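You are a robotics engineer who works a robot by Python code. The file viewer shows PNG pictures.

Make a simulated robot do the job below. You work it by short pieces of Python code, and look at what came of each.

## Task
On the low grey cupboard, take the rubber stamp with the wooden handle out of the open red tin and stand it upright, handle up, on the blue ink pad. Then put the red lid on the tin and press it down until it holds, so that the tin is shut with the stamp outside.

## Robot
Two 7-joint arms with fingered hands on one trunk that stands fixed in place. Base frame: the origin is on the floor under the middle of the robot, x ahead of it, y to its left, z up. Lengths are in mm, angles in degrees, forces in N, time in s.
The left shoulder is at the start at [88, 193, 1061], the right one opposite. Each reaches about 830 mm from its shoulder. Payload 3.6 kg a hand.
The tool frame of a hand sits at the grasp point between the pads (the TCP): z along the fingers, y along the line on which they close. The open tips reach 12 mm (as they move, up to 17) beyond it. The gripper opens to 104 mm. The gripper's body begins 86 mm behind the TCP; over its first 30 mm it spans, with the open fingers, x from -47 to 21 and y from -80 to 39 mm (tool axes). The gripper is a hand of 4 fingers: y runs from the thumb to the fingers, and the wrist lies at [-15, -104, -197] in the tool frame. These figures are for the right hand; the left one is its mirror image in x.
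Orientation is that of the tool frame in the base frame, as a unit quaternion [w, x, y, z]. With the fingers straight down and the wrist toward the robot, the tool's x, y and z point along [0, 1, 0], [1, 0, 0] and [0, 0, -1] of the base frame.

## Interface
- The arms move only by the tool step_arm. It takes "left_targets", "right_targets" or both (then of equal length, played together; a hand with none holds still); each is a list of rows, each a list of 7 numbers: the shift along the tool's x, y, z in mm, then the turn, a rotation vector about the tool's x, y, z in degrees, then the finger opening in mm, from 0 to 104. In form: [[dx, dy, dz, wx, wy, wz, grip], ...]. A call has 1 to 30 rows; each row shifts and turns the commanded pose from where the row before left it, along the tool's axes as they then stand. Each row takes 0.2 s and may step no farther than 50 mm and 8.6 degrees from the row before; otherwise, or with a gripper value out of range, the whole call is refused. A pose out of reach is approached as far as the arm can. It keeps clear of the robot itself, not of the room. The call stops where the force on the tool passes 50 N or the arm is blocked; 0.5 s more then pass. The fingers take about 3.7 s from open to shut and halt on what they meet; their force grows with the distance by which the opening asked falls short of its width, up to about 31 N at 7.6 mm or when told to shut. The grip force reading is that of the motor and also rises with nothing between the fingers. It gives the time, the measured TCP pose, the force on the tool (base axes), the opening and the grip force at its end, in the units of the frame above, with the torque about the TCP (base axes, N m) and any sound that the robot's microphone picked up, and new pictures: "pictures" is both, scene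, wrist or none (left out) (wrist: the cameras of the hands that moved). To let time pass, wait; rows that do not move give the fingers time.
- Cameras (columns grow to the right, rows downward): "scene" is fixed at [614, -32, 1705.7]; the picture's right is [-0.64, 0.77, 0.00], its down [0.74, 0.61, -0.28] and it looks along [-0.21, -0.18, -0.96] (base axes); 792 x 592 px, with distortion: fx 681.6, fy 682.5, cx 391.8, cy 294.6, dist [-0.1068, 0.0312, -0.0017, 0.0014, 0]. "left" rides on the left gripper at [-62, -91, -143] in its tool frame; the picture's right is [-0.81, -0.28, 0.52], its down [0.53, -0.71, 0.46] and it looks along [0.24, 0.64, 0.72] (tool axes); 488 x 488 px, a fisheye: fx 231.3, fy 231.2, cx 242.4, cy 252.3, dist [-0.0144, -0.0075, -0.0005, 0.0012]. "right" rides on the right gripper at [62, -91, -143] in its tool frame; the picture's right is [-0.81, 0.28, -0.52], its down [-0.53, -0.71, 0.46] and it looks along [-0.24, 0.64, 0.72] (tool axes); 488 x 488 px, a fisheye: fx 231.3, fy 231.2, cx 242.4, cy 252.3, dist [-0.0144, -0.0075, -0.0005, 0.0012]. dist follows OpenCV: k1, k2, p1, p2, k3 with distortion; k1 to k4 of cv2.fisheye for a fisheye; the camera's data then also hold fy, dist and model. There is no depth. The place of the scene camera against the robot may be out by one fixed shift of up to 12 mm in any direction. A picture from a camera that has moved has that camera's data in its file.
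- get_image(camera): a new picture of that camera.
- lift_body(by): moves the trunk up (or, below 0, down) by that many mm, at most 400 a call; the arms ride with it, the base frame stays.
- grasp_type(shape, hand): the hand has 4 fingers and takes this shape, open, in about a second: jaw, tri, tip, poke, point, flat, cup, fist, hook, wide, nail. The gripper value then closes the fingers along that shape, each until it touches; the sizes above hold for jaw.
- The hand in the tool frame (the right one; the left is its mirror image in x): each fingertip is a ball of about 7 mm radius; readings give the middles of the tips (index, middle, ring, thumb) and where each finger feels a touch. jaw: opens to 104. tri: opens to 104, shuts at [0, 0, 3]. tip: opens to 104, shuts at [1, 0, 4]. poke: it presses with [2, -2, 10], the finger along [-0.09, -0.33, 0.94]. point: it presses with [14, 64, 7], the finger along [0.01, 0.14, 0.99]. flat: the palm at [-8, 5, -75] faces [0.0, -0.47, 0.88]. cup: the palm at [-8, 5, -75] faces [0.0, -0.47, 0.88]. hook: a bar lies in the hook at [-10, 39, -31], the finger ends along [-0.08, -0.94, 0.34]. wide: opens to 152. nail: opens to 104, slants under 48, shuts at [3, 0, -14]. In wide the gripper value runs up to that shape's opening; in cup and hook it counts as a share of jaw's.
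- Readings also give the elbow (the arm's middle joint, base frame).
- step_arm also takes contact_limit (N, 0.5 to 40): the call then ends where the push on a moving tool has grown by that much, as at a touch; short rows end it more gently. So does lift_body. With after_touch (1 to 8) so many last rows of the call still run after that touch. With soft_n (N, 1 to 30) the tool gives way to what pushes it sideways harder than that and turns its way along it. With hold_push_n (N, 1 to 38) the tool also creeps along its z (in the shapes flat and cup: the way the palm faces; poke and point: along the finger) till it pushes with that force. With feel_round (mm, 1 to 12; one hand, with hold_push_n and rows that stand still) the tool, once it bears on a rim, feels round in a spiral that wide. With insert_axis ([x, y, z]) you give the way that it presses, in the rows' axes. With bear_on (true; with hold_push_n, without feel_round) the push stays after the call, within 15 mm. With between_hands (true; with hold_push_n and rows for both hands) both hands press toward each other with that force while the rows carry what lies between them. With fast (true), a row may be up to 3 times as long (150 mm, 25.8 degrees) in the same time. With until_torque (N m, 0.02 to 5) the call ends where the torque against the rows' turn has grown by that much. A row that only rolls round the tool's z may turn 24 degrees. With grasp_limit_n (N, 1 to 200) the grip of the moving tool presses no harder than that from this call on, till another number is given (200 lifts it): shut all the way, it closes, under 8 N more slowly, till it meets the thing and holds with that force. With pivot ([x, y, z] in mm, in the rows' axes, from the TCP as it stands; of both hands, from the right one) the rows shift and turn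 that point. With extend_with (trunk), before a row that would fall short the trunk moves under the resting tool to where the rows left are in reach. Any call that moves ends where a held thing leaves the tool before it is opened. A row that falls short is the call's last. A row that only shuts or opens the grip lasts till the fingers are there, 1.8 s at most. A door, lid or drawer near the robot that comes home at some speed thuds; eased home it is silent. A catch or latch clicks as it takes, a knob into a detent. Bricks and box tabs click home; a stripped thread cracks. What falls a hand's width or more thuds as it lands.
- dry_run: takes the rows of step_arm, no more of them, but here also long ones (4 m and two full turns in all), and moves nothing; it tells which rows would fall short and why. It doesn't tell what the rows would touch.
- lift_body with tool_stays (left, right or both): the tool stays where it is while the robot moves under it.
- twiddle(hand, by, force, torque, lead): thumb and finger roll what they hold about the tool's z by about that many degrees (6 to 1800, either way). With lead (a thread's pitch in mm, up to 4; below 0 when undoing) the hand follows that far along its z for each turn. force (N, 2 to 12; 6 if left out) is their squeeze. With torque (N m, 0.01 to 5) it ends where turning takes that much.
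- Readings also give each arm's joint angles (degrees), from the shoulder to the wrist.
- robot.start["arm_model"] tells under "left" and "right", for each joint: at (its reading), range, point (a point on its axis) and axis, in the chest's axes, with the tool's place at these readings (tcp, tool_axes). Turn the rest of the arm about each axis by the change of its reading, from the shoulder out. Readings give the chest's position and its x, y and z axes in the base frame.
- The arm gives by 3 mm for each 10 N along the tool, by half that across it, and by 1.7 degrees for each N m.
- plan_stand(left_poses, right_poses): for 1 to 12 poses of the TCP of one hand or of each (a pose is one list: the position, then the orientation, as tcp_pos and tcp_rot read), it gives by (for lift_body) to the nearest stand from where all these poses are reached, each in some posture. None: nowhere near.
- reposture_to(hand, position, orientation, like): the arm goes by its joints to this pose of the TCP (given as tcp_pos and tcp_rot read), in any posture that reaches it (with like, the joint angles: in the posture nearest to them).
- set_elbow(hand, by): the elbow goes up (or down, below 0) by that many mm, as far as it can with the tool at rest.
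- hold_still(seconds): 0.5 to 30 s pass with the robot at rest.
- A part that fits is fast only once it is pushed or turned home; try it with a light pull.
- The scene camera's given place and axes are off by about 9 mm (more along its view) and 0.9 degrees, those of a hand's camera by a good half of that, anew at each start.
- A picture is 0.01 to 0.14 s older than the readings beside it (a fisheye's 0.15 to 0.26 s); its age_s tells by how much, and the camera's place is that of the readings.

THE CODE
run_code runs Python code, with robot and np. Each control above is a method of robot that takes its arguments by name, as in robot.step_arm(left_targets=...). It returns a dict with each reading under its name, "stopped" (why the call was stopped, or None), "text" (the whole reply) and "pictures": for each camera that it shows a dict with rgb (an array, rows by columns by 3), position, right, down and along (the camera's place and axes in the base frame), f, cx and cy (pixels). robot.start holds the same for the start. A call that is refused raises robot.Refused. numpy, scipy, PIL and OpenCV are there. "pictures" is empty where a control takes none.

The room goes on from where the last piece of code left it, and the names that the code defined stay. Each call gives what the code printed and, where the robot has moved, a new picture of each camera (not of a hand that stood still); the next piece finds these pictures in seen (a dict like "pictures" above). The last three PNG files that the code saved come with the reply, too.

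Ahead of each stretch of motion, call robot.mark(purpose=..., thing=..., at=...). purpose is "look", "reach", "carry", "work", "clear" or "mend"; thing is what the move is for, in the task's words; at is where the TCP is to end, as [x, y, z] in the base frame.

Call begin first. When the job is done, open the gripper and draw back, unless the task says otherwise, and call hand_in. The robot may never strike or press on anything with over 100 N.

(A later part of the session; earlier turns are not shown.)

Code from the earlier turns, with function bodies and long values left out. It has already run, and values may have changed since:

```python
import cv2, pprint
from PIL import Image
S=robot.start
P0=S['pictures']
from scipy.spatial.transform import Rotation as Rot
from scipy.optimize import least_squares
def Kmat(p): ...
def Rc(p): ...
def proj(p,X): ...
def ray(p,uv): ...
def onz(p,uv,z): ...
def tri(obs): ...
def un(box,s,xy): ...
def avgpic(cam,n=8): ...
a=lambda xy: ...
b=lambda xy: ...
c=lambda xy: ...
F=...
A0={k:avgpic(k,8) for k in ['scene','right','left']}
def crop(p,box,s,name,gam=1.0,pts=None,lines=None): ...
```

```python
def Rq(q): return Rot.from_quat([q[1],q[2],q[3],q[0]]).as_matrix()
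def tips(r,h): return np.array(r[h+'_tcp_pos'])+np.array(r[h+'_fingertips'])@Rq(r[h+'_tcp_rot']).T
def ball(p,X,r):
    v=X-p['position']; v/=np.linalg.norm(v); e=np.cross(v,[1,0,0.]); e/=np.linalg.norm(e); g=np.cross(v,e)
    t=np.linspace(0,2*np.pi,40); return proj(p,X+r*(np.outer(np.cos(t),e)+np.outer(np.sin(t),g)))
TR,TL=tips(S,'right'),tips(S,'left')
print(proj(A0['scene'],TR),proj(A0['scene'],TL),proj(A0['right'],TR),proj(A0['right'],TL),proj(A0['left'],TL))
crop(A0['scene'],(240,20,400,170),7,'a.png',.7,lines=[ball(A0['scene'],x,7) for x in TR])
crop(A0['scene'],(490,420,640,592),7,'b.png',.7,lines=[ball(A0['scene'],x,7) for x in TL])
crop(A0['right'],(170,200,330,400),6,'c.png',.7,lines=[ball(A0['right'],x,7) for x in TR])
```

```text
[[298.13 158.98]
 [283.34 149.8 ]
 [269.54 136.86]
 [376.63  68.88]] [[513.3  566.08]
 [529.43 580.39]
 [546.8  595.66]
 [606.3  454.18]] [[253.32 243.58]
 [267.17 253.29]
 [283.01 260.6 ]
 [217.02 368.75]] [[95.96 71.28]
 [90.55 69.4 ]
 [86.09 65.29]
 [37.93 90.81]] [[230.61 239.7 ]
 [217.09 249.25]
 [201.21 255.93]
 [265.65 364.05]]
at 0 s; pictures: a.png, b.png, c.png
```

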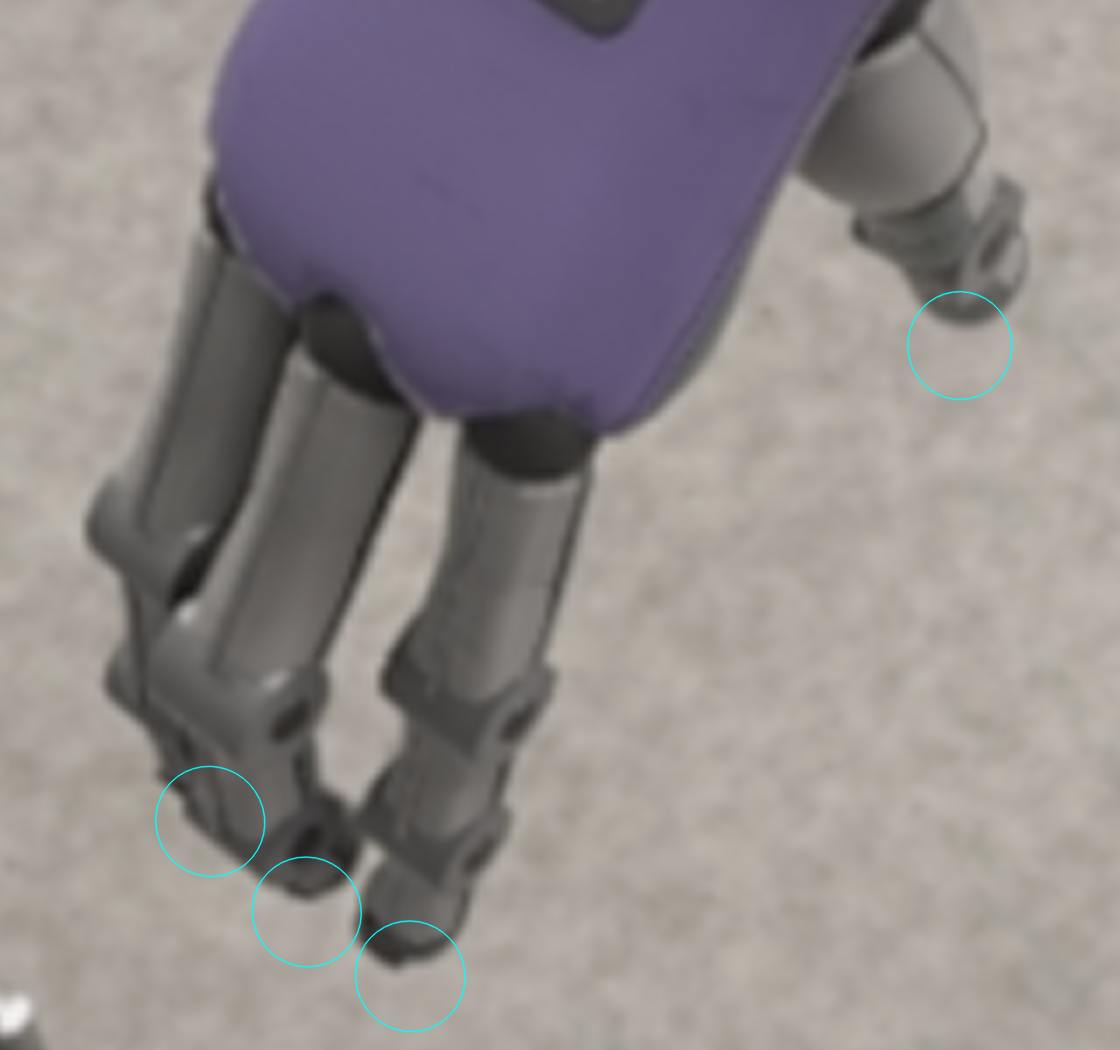

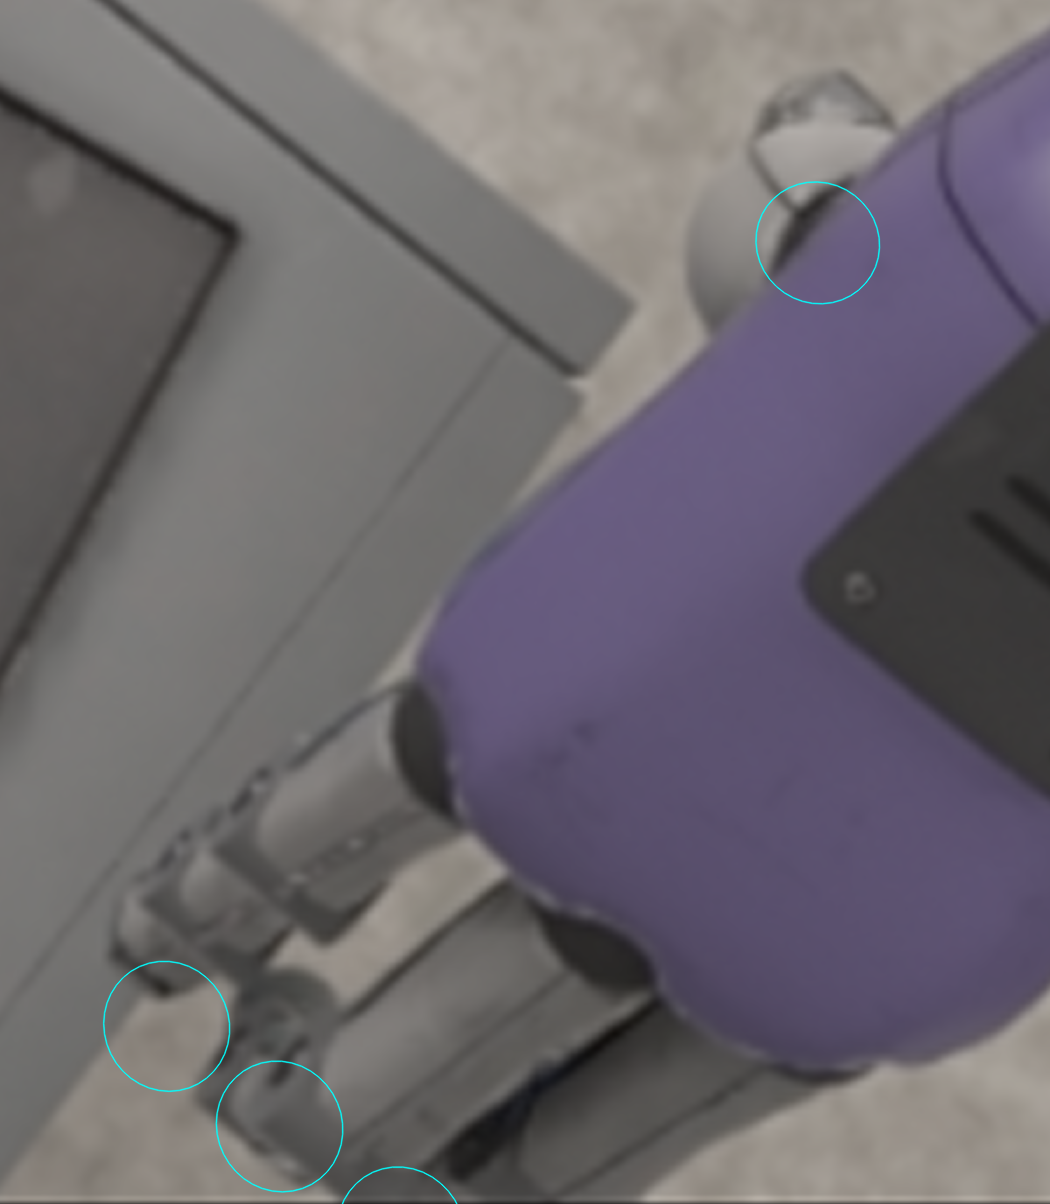

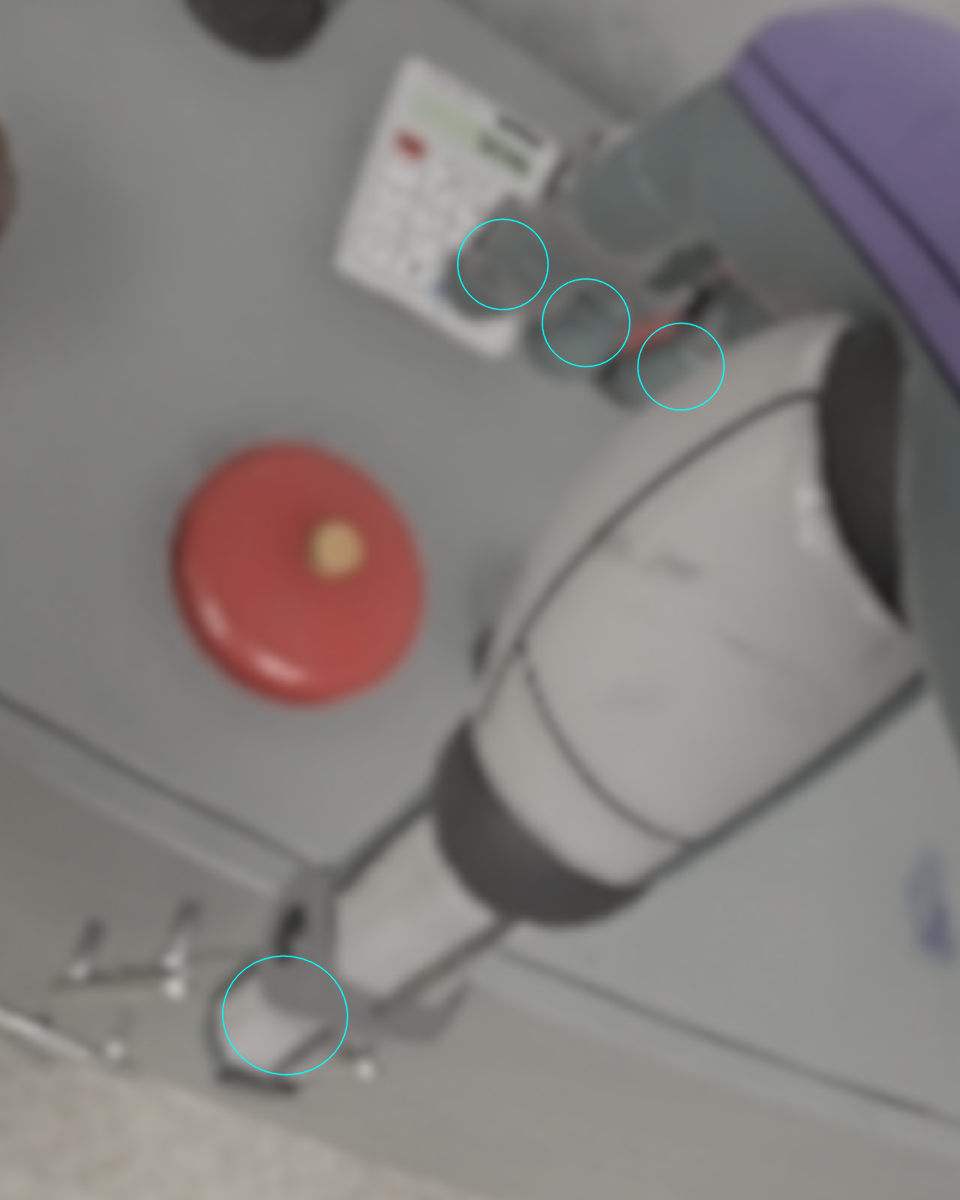

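```python
V={'s0':('scene',A0['scene']),'r0':('right',A0['right']),'l0':('left',A0['left'])}
OBS=[] # (view,name,uv,sigma)
for k,v in F.items():
    for vw,uv in zip(['s0','r0','l0'],v): OBS.append((vw,k,uv,0.6))
s2=lambda xy:un((0,0),2,xy); r4=lambda xy:un((0,30),4,xy); l4=lambda xy:un((168,90),4,xy)
G={'red':[(223,871),(954,777),(948,288),.4],'blue':[(241,747),None,(1056,313),.4],
'pa1':[(860,1134),(392,597),(554,803),.6],'pa2':[None,(323,547),(437,871),.6],'pa3':[None,(527,407),(311,577),.6],'pa4':[None,(591,447),(402,519),.6],
'door':[(1161,927),(106,757),(594,1231),.8],'cupT':[(254,1041),(902,602),(783,239),.6],'cupB':[(306,1033),(849,677),(804,341),.8],'stain':[(57,240),(1302,1295),None,2.]}
for k,v in G.items():
    for vw,fn,xy in zip(['s0','r0','l0'],[s2,r4,l4],v[:3]):
        if xy: OBS.append((vw,k,fn(xy),v[3]))
KN=[('s0',TR[0],un((240,20),7,(412,905)),2.5),('s0',TR[1],un((240,20),7,(308,840)),2.5),('s0',TR[3],un((240,20),7,(965,268)),2.5),
    ('s0',TL[0],un((490,420),7,(172,928)),2.5),('s0',TL[1],un((490,420),7,(282,1030)),2.5),('s0',TL[3],un((490,420),7,(822,138)),2.5),
    ('r0',TR[0],un((170,200),6,(490,275)),2.5),('r0',TR[1],un((170,200),6,(570,335)),2.5),('r0',TR[3],un((170,200),6,(270,1030)),3),
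    ('l0',TL[0],l4((243,597)),2.5),('l0',TL[1],l4((187,635)),2.5),('l0',TL[3],l4((392,1118)),3)]
SAMEZ=[['pad1','pad2','pad3','pad4'],['pa1','pa2','pa3','pa4','stain'],['lidc1','lidc2']]
CAMS=['scene','right','left']
def corr(p,e):
    R0=Rc(p); R=R0@Rot.from_rotvec(np.radians(e[3:])).as_matrix()
    q=dict(p); q['position']=p['position']+R0@e[:3]; q['right'],q['down'],q['along']=R.T; return q
E={k:np.zeros(6) for k in CAMS}; PT={}
ZFIX=[]
def BA(verbose=True):
    global E,PT
    names=sorted({o[1] for o in OBS if sum(q[1]==o[1] for q in OBS)>1})
    x0=np.r_[np.concatenate([E[k] for k in CAMS]),np.concatenate([tri([(V[o[0]][1],o[2]) for o in OBS if o[1]==n])[0] for n in names])]
    sig={'scene':[7,7,10,.6,.6,.6],'right':[3,3,3.5,.33,.33,.33],'left':[3,3,3.5,.33,.33,.33]}
    def res(x,show=False):
        e={k:x[6*i:6*i+6] for i,k in enumerate(CAMS)}; X=dict(zip(names,x[18:].reshape(-1,3)))
        r=[]
        for vw,(cn,p) in V.items():
            q=corr(p,e[cn]); oo=[(o[1],X[o[1]],o[2],o[3]) for o in OBS if o[0]==vw and o[1] in X]+[('tip',o[1],o[2],o[3]) for o in KN if o[0]==vw]
            if not oo: continue
            d=proj(q,[o[1] for o in oo])-np.array([o[2] for o in oo])
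            r.append((d/np.array([o[3] for o in oo])[:,None]).ravel())
            if show: print(vw,' '.join('%s(%.1f,%.1f)'%(o[0],*dd) for o,dd in zip(oo,d)))
        for k in CAMS: r.append(e[k]/sig[k])
        for g in SAMEZ:
            z=np.array([X[n][2] for n in g if n in X]); r.append((z-z.mean())/.3)
        for n,z,s in ZFIX: r.append([(X[n][2]-z)/s])
        return np.concatenate(r)
    sol=least_squares(res,x0,loss='soft_l1',f_scale=2)
    x=sol.x; E={k:x[6*i:6*i+6] for i,k in enumerate(CAMS)}; PT=dict(zip(names,x[18:].reshape(-1,3)))
    sd=np.sqrt(np.diag(np.linalg.inv(sol.jac.T@sol.jac)))
    if verbose:
        res(x,True); print(E); print(sd[:18])
        for i,n in enumerate(names): print(n,PT[n],sd[18+3*i:21+3*i])
def C(vw): return corr(V[vw][1],E[V[vw][0]])
BA()
```

```text
s0 stamp(0.1,0.0) knob(0.3,0.0) pad1(-0.5,-0.2) pad2(-0.4,-0.2) pad3(-0.0,0.1) pad4(-0.1,-0.0) lidc1(0.3,0.0) lidc2(-0.0,0.4) red(0.1,0.0) blue(0.0,0.0) pa1(0.0,-0.1) door(-0.0,0.1) cupT(0.0,-0.0) cupB(0.0,0.0) stain(0.2,-0.1) tip(-0.0,-1.8) tip(-0.1,-1.7) tip(-0.7,-1.2) tip(0.0,0.0) tip(0.3,-0.4) tip(-0.7,1.8)
r0 stamp(0.2,0.0) knob(0.3,0.3) pad1(0.1,-0.6) pad2(-0.2,-0.2) pad3(-0.3,0.4) pad4(-0.1,-0.2) lidc1(0.2,-0.3) lidc2(-0.2,0.1) red(0.2,0.1) pa1(0.2,-0.1) pa2(-0.2,0.1) pa3(-0.2,0.2) pa4(-0.1,0.3) door(-0.7,0.0) cupT(0.4,-0.1) cupB(0.1,-0.0) stain(0.5,-0.3) tip(-1.0,0.3) tip(-0.6,-0.3) tip(-0.3,-2.5)
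l0 stamp(0.0,0.0) knob(-0.4,-0.3) pad1(-0.1,0.9) pad2(-0.3,0.2) pad3(0.0,-0.2) pad4(0.0,0.1) lidc1(0.4,-0.2) lidc2(0.6,0.1) red(-0.1,-0.0) blue(0.1,-0.0) pa1(-0.1,0.1) pa2(-0.0,-0.2) pa3(-0.1,-0.2) pa4(-0.2,-0.2) door(0.2,-0.4) cupT(-0.0,0.3) cupB(0.0,0.1) tip(0.5,0.4) tip(0.8,0.6) tip(-1.8,-2.4)
{'scene': array([-4.83,  1.84, -0.9 , -0.82,  0.4 ,  0.07]), 'right': array([ 1.82, -2.74, -3.55, -0.23,  0.23,  0.03]), 'left': array([ 1.4 ,  0.19,  4.13,  0.01, -0.01, -0.14])}
[3.32 4.01 2.13 0.35 0.3  0.17 1.43 1.58 1.84 0.24 0.22 0.2  1.33 1.41 2.09 0.23 0.23 0.19]
blue [ 741.4  -387.76  830.44] [3.24 3.09 5.51]
cupB [ 845.79 -230.72  823.62] [4.19 2.31 5.94]
cupT [ 845.82 -230.74  912.69] [3.5  1.97 4.42]
door [448.28 146.86 815.92] [1.97 2.39 5.77]
knob [ 570.25 -371.61  857.  ] [2.18 2.55 4.69]
lidc1 [485.1   80.17 828.01] [1.82 1.78 4.7 ]
lidc2 [587.72  96.32 828.05] [2.16 1.88 4.7 ]
pa1 [669.02  74.96 818.56] [2.65 1.88 5.24]
pa2 [669.17 151.29 818.57] [3.17 2.65 5.26]
pa3 [919.72 152.57 818.57] [5.48 3.   5.26]
pa4 [917.48  74.13 818.57] [5.4  2.52 5.26]
pad1 [508.04 -54.35 830.5 ] [1.85 1.41 4.35]
pad2 [499.18   7.31 830.5 ] [1.81 1.51 4.35]
pad3 [597.7   21.94 830.53] [2.15 1.55 4.35]
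pad4 [606.78 -38.4  830.5 ] [2.19 1.42 4.35]
red [ 805.42 -338.41  835.45] [3.63 2.64 5.04]
stain [ 567.4  -776.5   818.56] [4.   7.08 5.26]
stamp [ 580.13 -147.51  898.03] [1.79 1.29 3.72]
at 0 s; pictures: none, as the robot has not moved
```

```python
crop(A0['scene'],(280,338,392,450),10,'a.png',.6)
crop(A0['left'],(380,215,450,297),14,'b.png',.6)
crop(A0['scene'],(168,236,268,336),10,'c.png',.6)
```

```text
at 0 s; pictures: a.png, b.png, c.png
```

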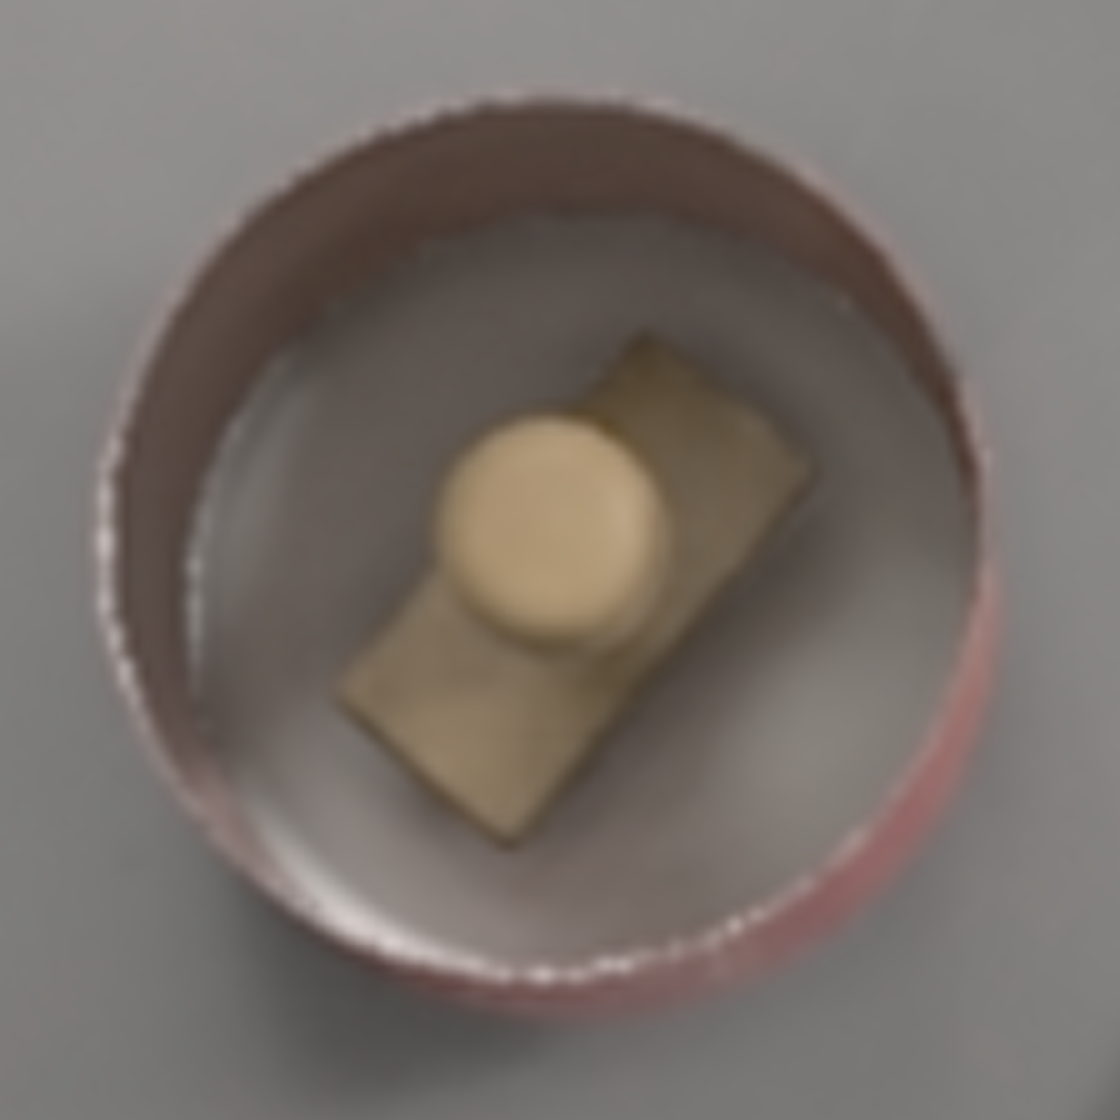

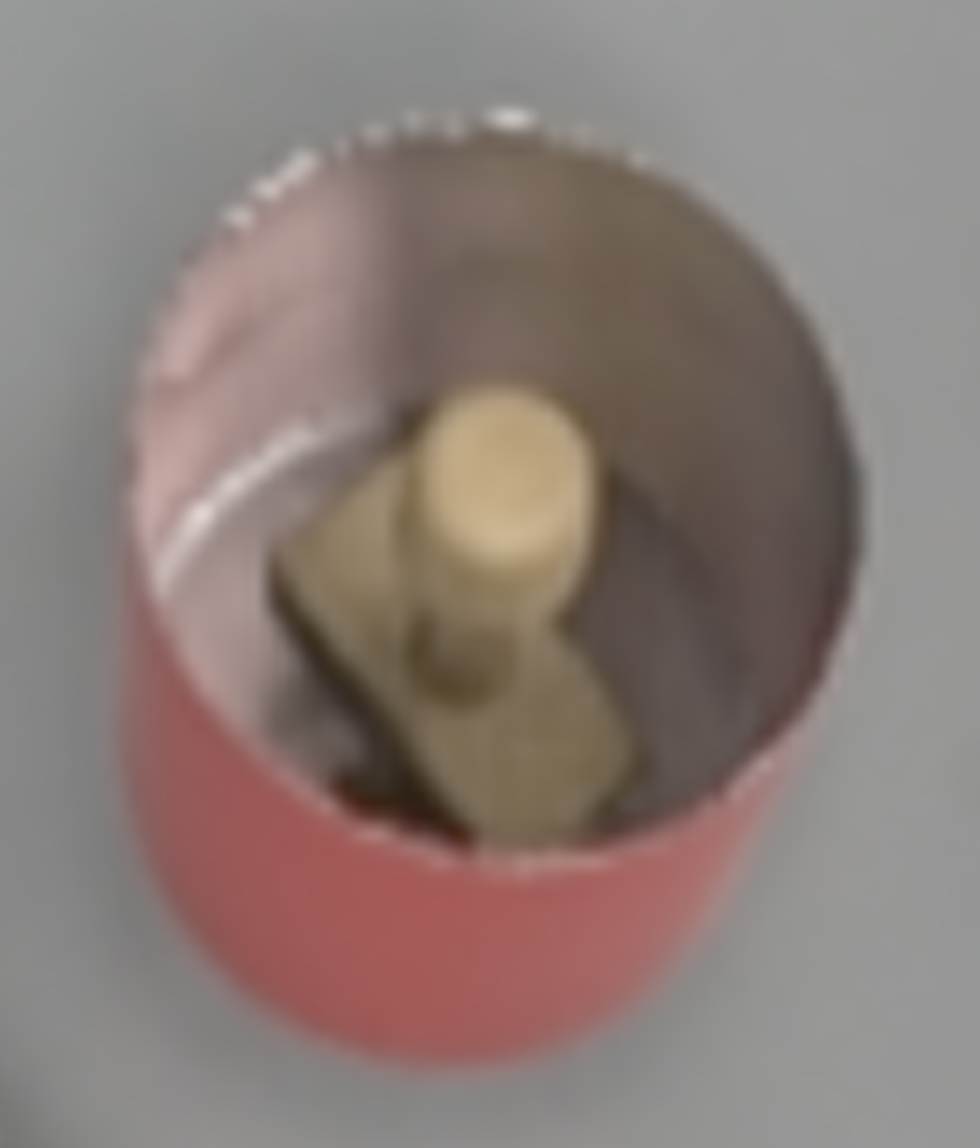

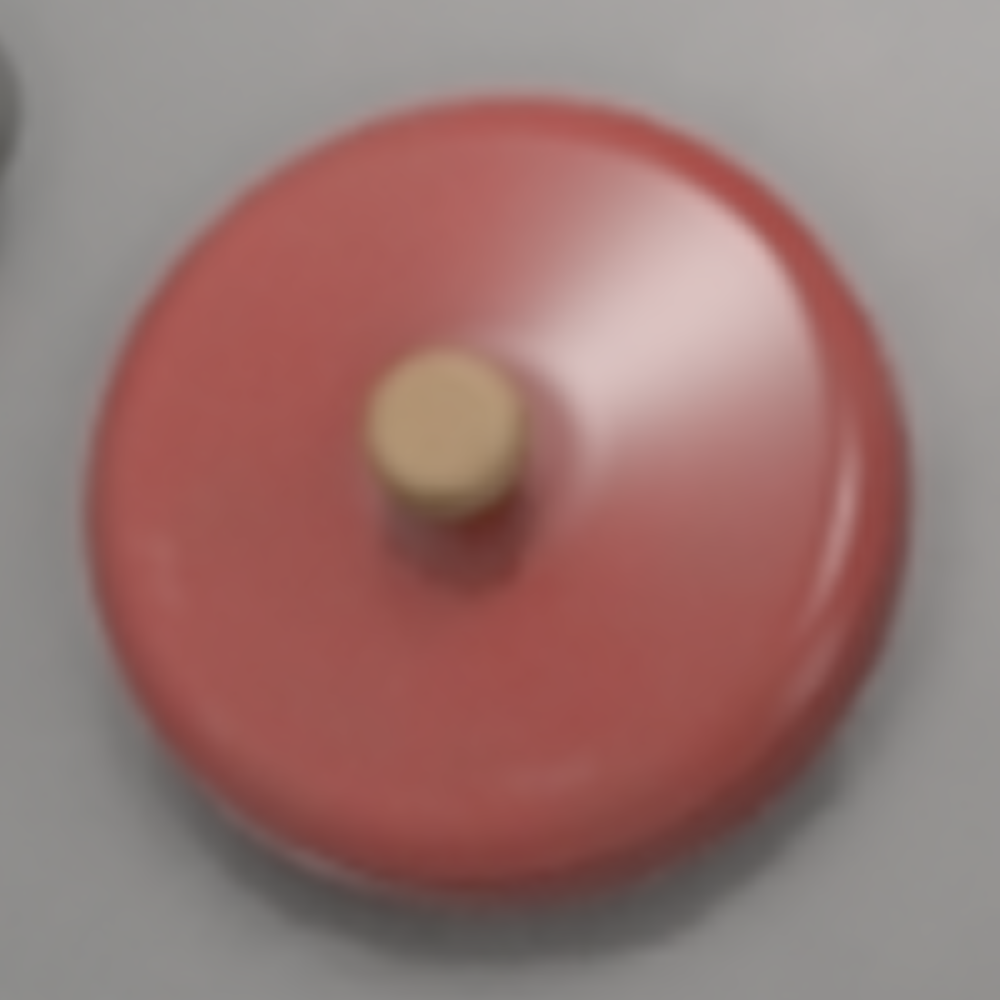

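```python
ua=lambda xy:un((280,338),10,xy); ub=lambda xy:un((380,215),14,xy); uc=lambda xy:un((168,236),10,xy)
RIM={'s0':[ua(x) for x in [(104,535),(115,450),(545,975),(620,966),(745,923),(855,838),(985,520),(820,190),(560,95),(280,182),(150,735),(420,957),(935,735)]],
'l0':[ub(x) for x in [(510,118),(295,172),(238,215),(520,868),(380,832),(740,790),(865,520),(785,285),(135,460),(640,158)]],
'r0':[b(x) for x in [(714,355),(590,235),(479,325),(612,446),(530,418),(690,412),(680,272),(515,255)]]}
def fitcirc(D,z=None,x0=(580,-147,900,53)):
    def res(x):
        zz=x[2] if z is None else z
        return np.concatenate([np.linalg.norm(onz(C(v),uv,zz)[:,:2]-x[:2],axis=1)-x[3] for v,uv in D.items()])
    s=least_squares(res,x0); return s.x,s.fun.std()
def circ(x,y,z,r,n=80):
    t=np.linspace(0,2*np.pi,n); return np.c_[x+r*np.cos(t),y+r*np.sin(t),np.full(n,z)]
print('rim',fitcirc(RIM))
print('lid',fitcirc({'s0':[uc(x) for x in [(85,510),(520,92),(912,490),(480,905),(200,215),(790,205),(800,775),(200,790)]]},z=826,x0=(570,-371,826,53)))
print('knob',fitcirc({'s0':[uc(x) for x in [(366,430),(445,346),(527,425),(445,515)]]},z=854,x0=(570,-371,826,10)))
print('head',fitcirc({'s0':[ua(x) for x in [(440,530),(550,414),(662,530),(550,640)]]},z=894,x0=(580,-147,826,10)))
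B=onz(C('s0'),[ua(x) for x in [(337,692),(512,848),(815,465),(645,330)]],838);print(B,B.mean(0))
print(tri([(C('s0'),ua((512,845))),(C('l0'),ub((275,558)))]),tri([(C('s0'),ua((645,330))),(C('l0'),ub((642,760)))]))
q=[0,.7071,.7071,0]
print(robot.plan_stand(right_poses=[[580,-147,880]+q,[580,-147,990]+q,[553,-16,990]+q,[553,-16,890]+q,[570,-371,845]+q,[570,-371,960]+q])['text'])
print(robot.plan_stand(left_poses=[[580,-147,880]+q,[580,-147,990]+q,[553,-16,990]+q,[553,-16,890]+q])['text'])
```

```text
rim (array([ 580.62, -147.56,  898.5 ,   52.49]), np.float64(0.43694495298792924))
lid (array([ 570.5 , -372.23,  826.13,   57.03]), np.float64(1.1022747058234639))
knob (array([ 570.07, -372.33,  824.04,   11.14]), np.float64(0.4332944721759926))
head (array([ 579.93, -147.74,  826.12,   13.38]), np.float64(0.1213573347676744))
[[ 610.62 -162.83  838.  ]
 [ 611.34 -132.96  838.  ]
 [ 549.75 -134.66  838.  ]
 [ 550.34 -162.66  838.  ]] [ 580.52 -148.28  838.  ]
(array([ 610.77, -133.18,  842.53]), [array([-0.1, -0.5]), array([-0.3,  0. ])]) (array([ 551.13, -161.49,  842.75]), [array([0.1, 0.5]), array([0.3, 0. ])])
by: 0.0
by: 0.0
at 0 s; pictures: scene
```

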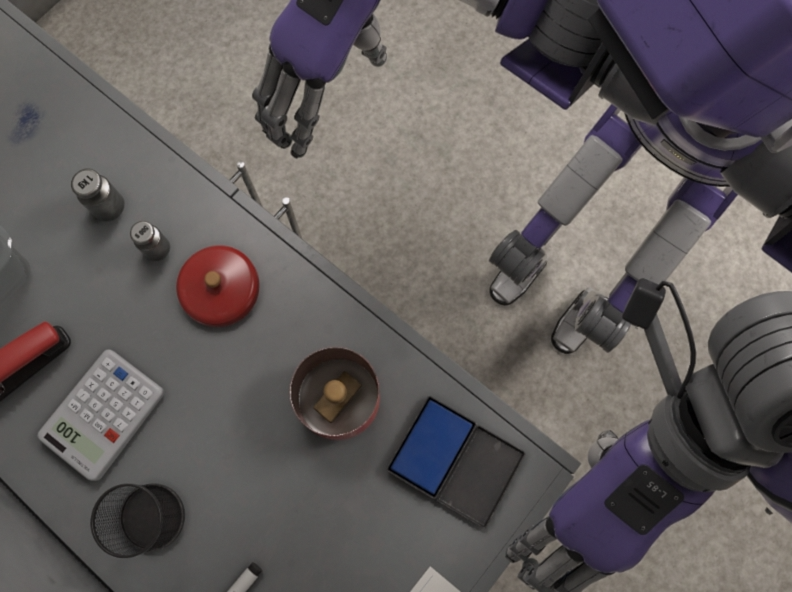

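```python
from scipy.interpolate import CubicSpline
RD=np.array([[0,1,0],[1,0,0],[0,0,-1.]]).T
def Rz(d): return Rot.from_euler('z',d,degrees=True).as_matrix()
CMD={h:[np.array(S[h+'_tcp_pos']),Rq(S[h+'_tcp_rot']),104.] for h in ['left','right']}
def rows_from(h,poses):
    p,R,g=CMD[h]; rows=[]
    for p2,R2,g2 in poses:
        rows.append([*(R.T@(p2-p)),*np.degrees(Rot.from_matrix(R.T@R2).as_rotvec()),float(g2)]); p,R=p2,R2
    return [[float(x) for x in r] for r in rows]
def path(h,ctrl,R2=None,g2=None,n=10,ease=True,gnow=False):
    # Bezier from the commanded pose through control points, eased along its length
    p,R,g=CMD[h]; R2=R if R2 is None else R2; g2=g if g2 is None else g2
    Pc=np.array([p]+[np.array(c,float) for c in ctrl]); t=np.linspace(0,1,400)
    from math import comb
    m=len(Pc)-1; Bz=sum(np.outer(comb(m,i)*t**i*(1-t)**(m-i),Pc[i]) for i in range(m+1))
    L=np.r_[0,np.cumsum(np.linalg.norm(np.diff(Bz,axis=0),axis=1))]; L=L/L[-1] if L[-1]>1e-6 else t
    rv=Rot.from_matrix(R.T@R2).as_rotvec(); out=[]
    for i in range(1,n+1):
        u=i/n; s=(0.35*u+0.65*(3*u*u-2*u**3)) if ease else u
        out.append([np.array([np.interp(s,L,Bz[:,k]) for k in range(3)]),R@Rot.from_rotvec(rv*s).as_matrix(),g2 if gnow else g+(g2-g)*u])
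    return out
def brief(r,hs):
    print('t',r['clock'],'stopped:',r['stopped'])
    for h in hs: print(h,{k[len(h)+1:]:r[k] for k in r if k.startswith(h+'_')})
    for k in r:
        if k not in('text','pictures','clock','stopped') and not k.startswith(('left_','right_')): print(k,r[k])
def go(left=None,right=None,**kw):
    global LAST
    a={}
    if left: a['left_targets']=rows_from('left',left)
    if right: a['right_targets']=rows_from('right',right)
    r=robot.step_arm(**a,**kw); LAST=r
    for h,ps in (('left',left),('right',right)):
        if ps:
            CMD[h]=list(ps[-1])
            if r['stopped'] or 'hold_push_n' in kw: CMD[h][0]=np.array(r[h+'_tcp_pos'])
    brief(r,[h for h,ps in (('left',left),('right',right)) if ps]); return r
robot.mark(purpose='reach',thing='rubber stamp',at=[580,-150,886])
r=robot.grasp_type(shape='tri',hand='left'); brief(r,['left'])
pl=path('left',[(575,-150,1090),(580,-150,950)],RD,48,n=13)
print(robot.dry_run(left_targets=rows_from('left',pl+[[np.array(x,float),RD,48] for x in [(580,-150,885),(580,-150,990),(553,-18,990),(553,-18,895)]]))['text'])
```

```text
t 0.9 stopped: None
left {'tcp_pos': [541.8, 86.0, 1145.7], 'tcp_rot': [0.0, 0.707, 0.707, 0.001], 'wrist_force': [0.2, 0.4, 0.3], 'moment': [0.03, 0.0, -0.02], 'finger_gap': 102.3, 'grasp_force': 0.1, 'shape': 'tri', 'fingertips': [[-9.0, 57.9, 3.0], [9.6, 59.0, 4.4], [24.5, -7.4, -50.9], [0.6, -58.9, 2.0]], 'joint angles': [139.0, 25.4, -53.8, 92.5, 68.5, -115.2, 55.6], 'elbow': [367.9, 306.3, 1149.5]}
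trunk travel left (down, up) [-290.0, 246.0]
chest position [71.2, 1.2, 1071.7]
chest axes [[0.8217, 0.0, -0.57], [0.0, 1.0, 0.0], [0.57, 0.0, 0.8217]]
every row is in reach
left fingertips at the last pose, as now bent (base frame): [[610.0, -27.0, 892.0], [611.0, -9.0, 891.0], [544.0, 7.0, 946.0], [493.0, -18.0, 894.0]]
at 1 s; pictures: scene
```

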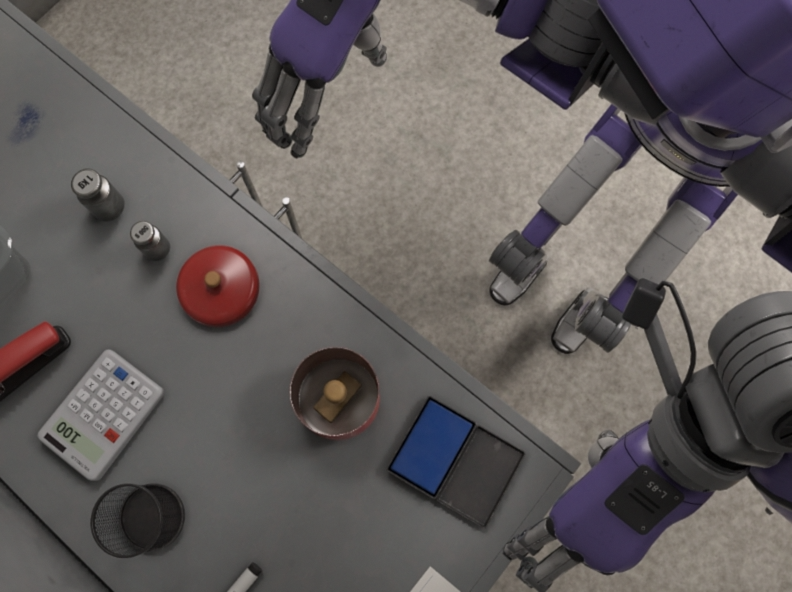

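```python
robot.mark(purpose='reach',thing='rubber stamp',at=[580,-147.7,886])
r=go(left=path('left',[(575,-140,1070),(580,-147.7,935)],RD,48,n=13))
RL1=r
V['l1']=('left',avgpic('left',6)); V['s1']=('scene',avgpic('scene',4)); V['r1']=('right',avgpic('right',4))
RL1=robot.get_image(camera='left'); print(RL1['text'])
T=tips(r,'left')
crop(V['l1'][1],(160,100,488,440),4,'a.png',.7,pts=proj(C('l1'),list(PT.values())),lines=[ball(C('l1'),x,7) for x in T]+[proj(C('l1'),circ(580.6,-147.6,898.5,52.5))])
crop(V['r1'][1],(80,130,220,280),7,'b.png',.7,lines=[ball(C('r1'),x,7) for x in T])
crop(V['s1'][1],(260,310,420,470),6,'c.png',.7,lines=[ball(C('s1'),x,7) for x in T])
```

```text
t 4.0 stopped: None
left {'tcp_pos': [580.2, -148.3, 936.5], 'tcp_rot': [0.0, 0.707, 0.707, 0.001], 'wrist_force': [0.2, 0.6, -0.1], 'moment': [0.0, 0.01, -0.02], 'finger_gap': 47.7, 'grasp_force': 0.0, 'shape': 'tri', 'fingertips': [[-8.8, 32.2, 4.4], [8.9, 31.5, 3.4], [25.1, -7.7, -56.3], [0.8, -31.7, 2.6]], 'joint angles': [134.5, -3.5, -88.9, 75.4, 63.0, -85.9, 79.6], 'elbow': [393.9, 144.5, 1117.3]}
left joints allow a turn about the tool's z of [110.0, -40.0]
trunk travel left (down, up) [-290.0, 246.0]
chest position [71.4, 1.1, 1071.5]
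chest axes [[0.8215, 0.0, -0.5703], [0.0, 1.0, 0.0001], [0.5703, -0.0001, 0.8215]]
taken
at 4 s; pictures: scene, left, a.png, b.png, c.png
```

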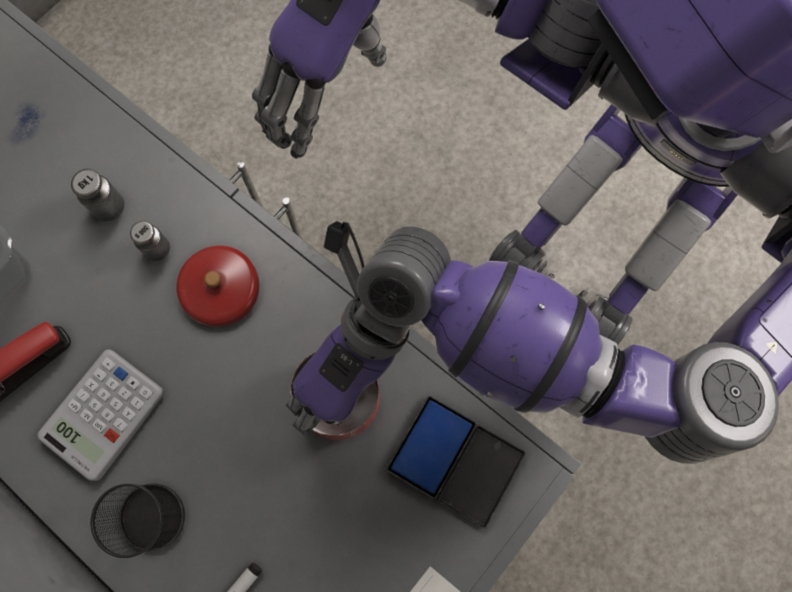

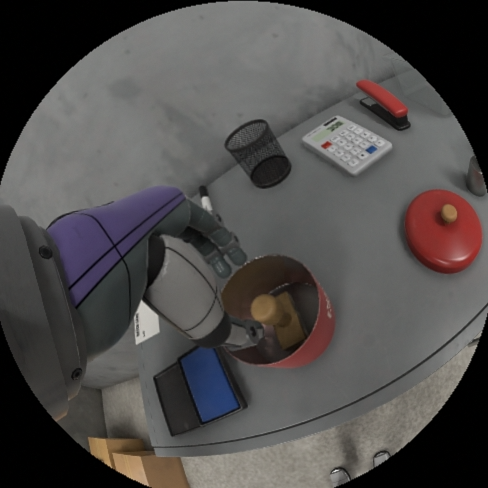

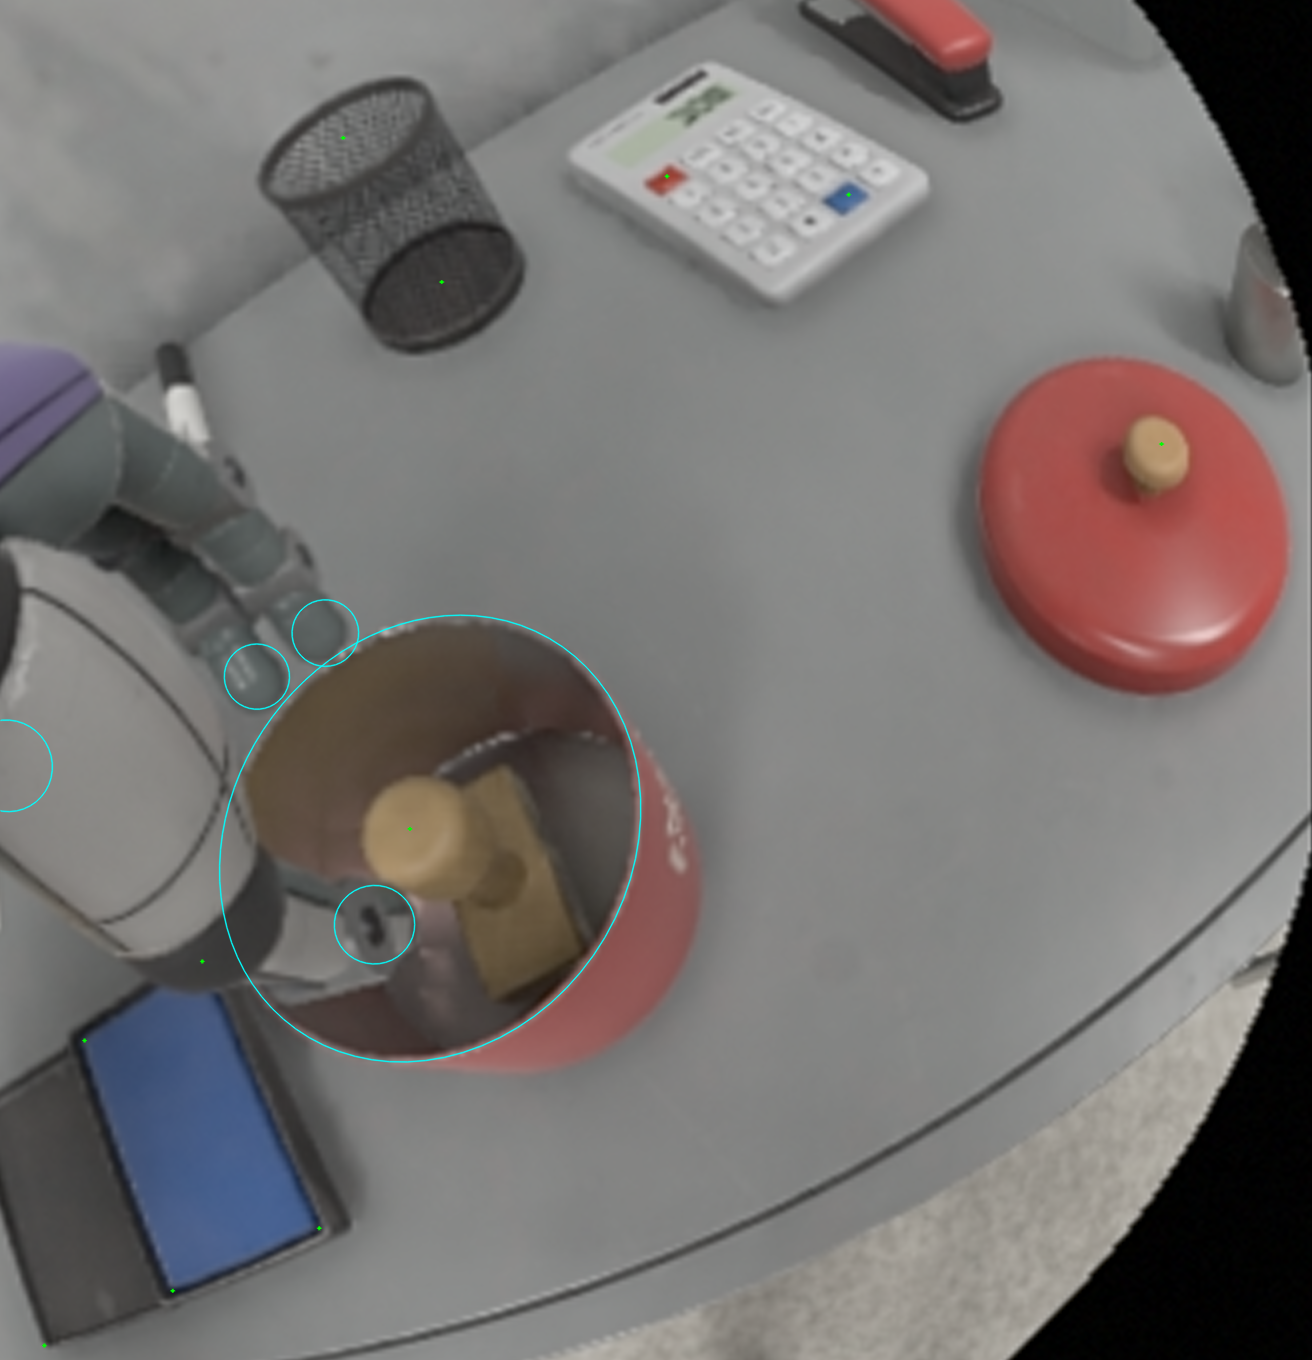

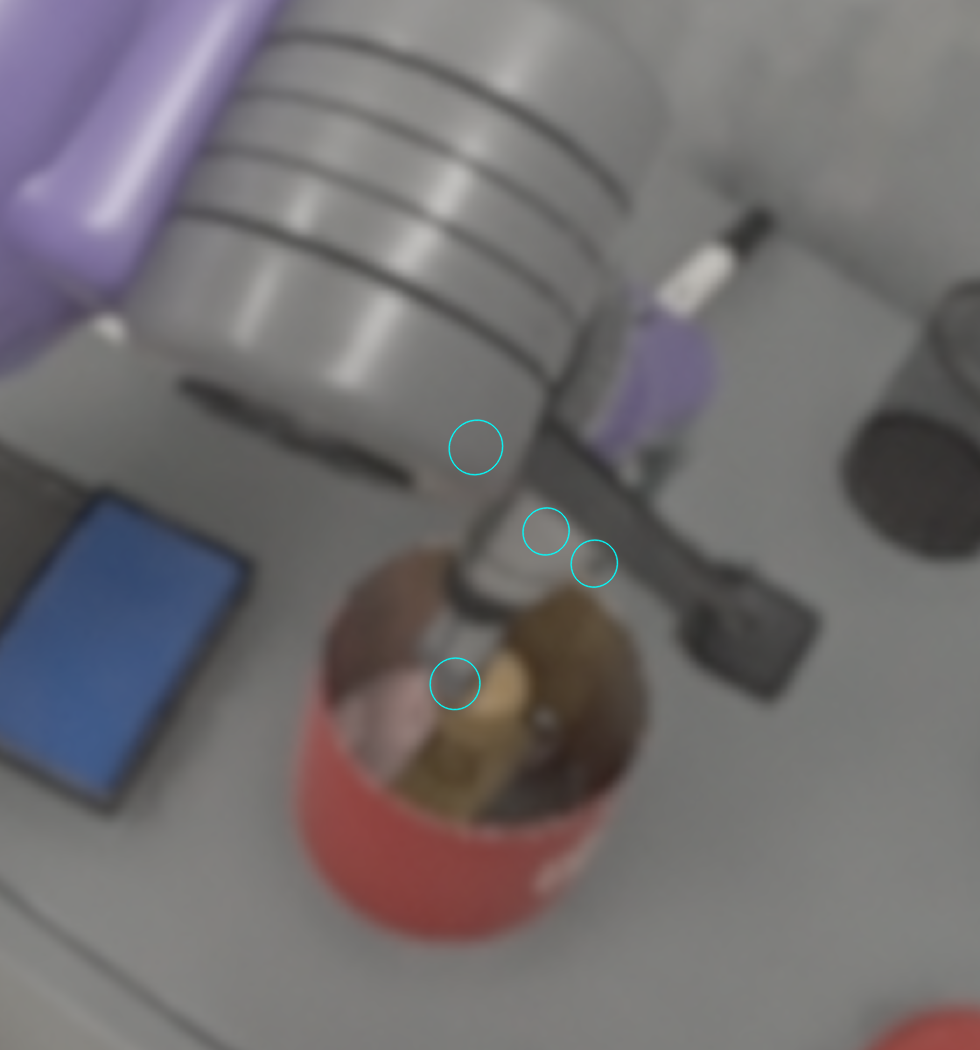

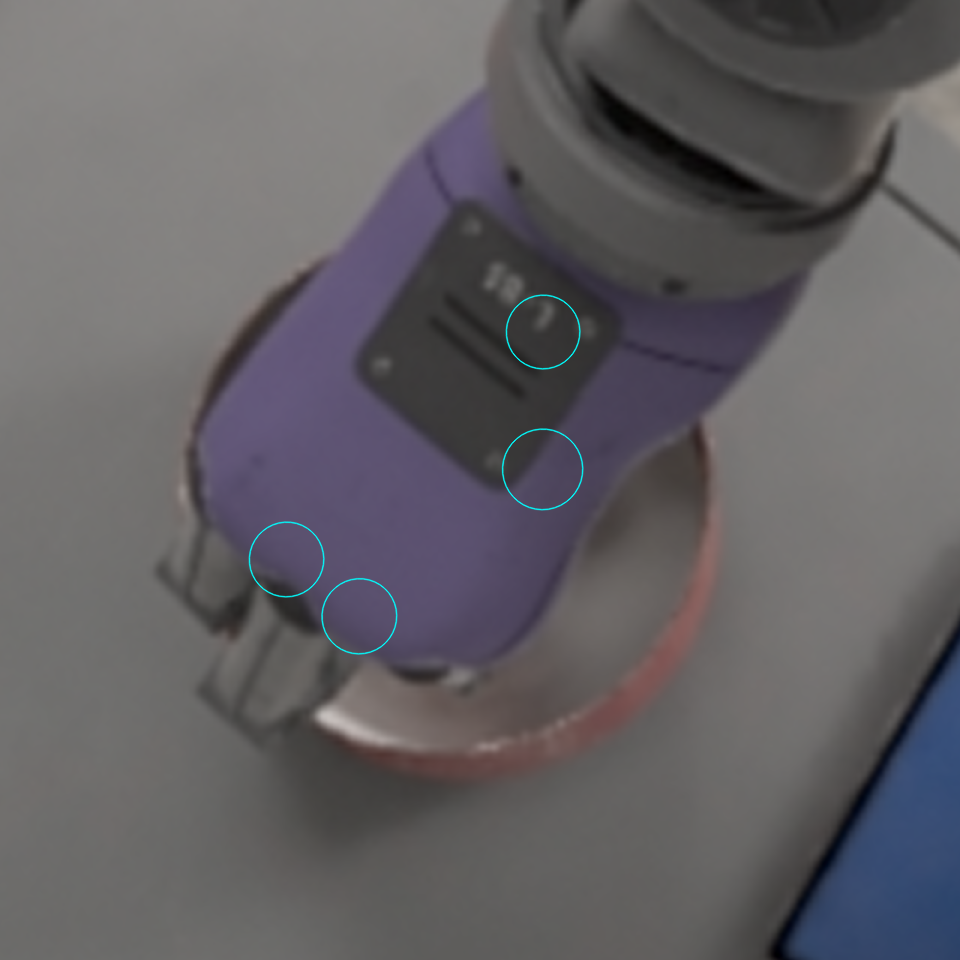

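```python
u=lambda xy:un((160,100),4,xy)
for k,xy,s in [('red',(665,180),.4),('blue',(845,198),.4),('cupT',(346,140),.8),('cupB',(443,285),.8),('pad1',(319,1229),.6),('pad2',(173,1290),.6),('pad3',(83,1043),.6),('lidc1',(46,1344),.8),('stamp',(412,830),.6),('knob',(1159,447),.6)]:
    OBS.append(('l1',k,u(xy),s))
T=tips(r,'left')
KN+=[('l1',T[0],u((320,633)),2),('l1',T[1],u((255,677)),2)]
BA()
RIM['l1']=[u(x) for x in [(400,630),(500,624),(590,680),(634,740),(641,810),(615,910),(560,990),(470,1050),(380,1061),(290,1025),(290,700)]]
print(fitcirc(RIM))
crop(V['l1'][1],(240,282,315,357),14,'a.png',.6)
crop(V['l1'][1],(398,182,488,278),12,'b.png',.6)
print(onz(C('s1'),un((260,310),6,(232,720)),966))
```

```text
s0 stamp(-0.2,0.0) knob(0.2,-0.1) pad1(-0.4,-0.3) pad2(-0.4,-0.3) pad3(0.2,0.1) pad4(-0.1,-0.1) lidc1(0.3,0.1) lidc2(-0.0,0.4) red(0.1,0.1) blue(0.1,0.2) pa1(-0.0,-0.0) door(-0.0,0.1) cupT(-0.1,-0.1) cupB(-0.1,-0.1) stain(0.2,-0.2) tip(0.2,-2.0) tip(0.1,-2.0) tip(-0.4,-1.4) tip(0.2,0.3) tip(0.5,-0.2) tip(-0.6,2.2)
r0 stamp(0.3,0.2) knob(0.2,0.3) pad1(0.0,-0.6) pad2(-0.2,-0.3) pad3(-0.4,0.4) pad4(-0.1,-0.3) lidc1(0.2,-0.2) lidc2(-0.2,0.1) red(0.1,0.1) pa1(0.1,-0.1) pa2(-0.2,0.1) pa3(-0.1,0.2) pa4(-0.1,0.2) door(-0.7,0.0) cupT(0.4,0.0) cupB(0.1,0.1) stain(0.5,-0.7) tip(-0.7,-0.1) tip(-0.2,-0.6) tip(-0.1,-2.6)
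l0 stamp(-0.0,0.1) knob(-0.4,-0.3) pad1(-0.1,0.9) pad2(-0.3,0.2) pad3(-0.0,-0.1) pad4(0.0,0.1) lidc1(0.4,-0.2) lidc2(0.6,0.2) red(-0.2,0.1) blue(-0.1,0.0) pa1(-0.1,0.1) pa2(-0.0,-0.2) pa3(-0.1,-0.1) pa4(-0.1,-0.1) door(0.2,-0.3) cupT(-0.0,0.4) cupB(0.0,0.3) tip(0.5,0.5) tip(0.8,0.7) tip(-2.0,-2.8)
l1 red(0.2,-0.2) blue(0.3,-0.2) cupT(-0.5,0.3) cupB(-0.2,0.0) pad1(-0.1,-0.1) pad2(-0.0,0.1) pad3(0.4,-0.3) lidc1(-0.1,0.2) stamp(-0.2,0.2) knob(-0.0,0.0) tip(1.1,-0.0) tip(0.3,-0.2)
{'scene': array([-7.25,  0.79, -0.54, -0.91,  0.62,  0.  ]), 'right': array([ 2.13, -2.6 , -3.19, -0.27,  0.07,  0.11]), 'left': array([ 1.99, -0.12,  3.45, -0.07, -0.14,  0.01])}
[2.73 3.34 1.79 0.28 0.22 0.15 1.38 1.5  1.77 0.17 0.17 0.16 0.92 0.96 1.52 0.18 0.13 0.11]
blue [ 741.08 -386.49  828.92] [2.05 1.47 2.49]
cupB [ 845.71 -230.12  821.45] [2.46 1.36 2.83]
cupT [ 845.8  -230.51  910.85] [1.99 1.2  2.19]
door [447.71 147.93 816.26] [1.69 1.82 4.  ]
knob [ 569.86 -370.95  855.46] [1.53 1.64 2.87]
lidc1 [484.65  81.16 827.82] [1.44 1.31 1.97]
lidc2 [587.29  97.35 827.86] [1.56 1.35 1.99]
pa1 [668.65  76.02 818.16] [1.69 1.37 2.72]
pa2 [669.09 152.51 818.17] [2.34 1.89 2.74]
pa3 [919.88 153.68 818.17] [3.78 2.25 2.75]
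pa4 [917.34  75.05 818.17] [3.64 2.03 2.74]
pad1 [507.44 -53.51 830.49] [1.31 1.08 1.62]
pad2 [498.72   8.19 830.49] [1.36 1.17 1.61]
pad3 [597.08  23.07 830.56] [1.45 1.2  1.61]
pad4 [606.3 -37.5 830.5] [1.48 1.14 1.63]
red [ 805.15 -337.46  833.64] [2.17 1.26 2.31]
stain [ 567.04 -773.52  818.16] [3.53 4.8  2.75]
stamp [ 579.94 -147.23  896.61] [1.2  0.88 1.78]
(array([ 580.28, -147.01,  897.57,   52.49]), np.float64(0.497079898128703))
[[ 640.42 -139.84  966.  ]]
at 4 s; pictures: a.png, b.png
```

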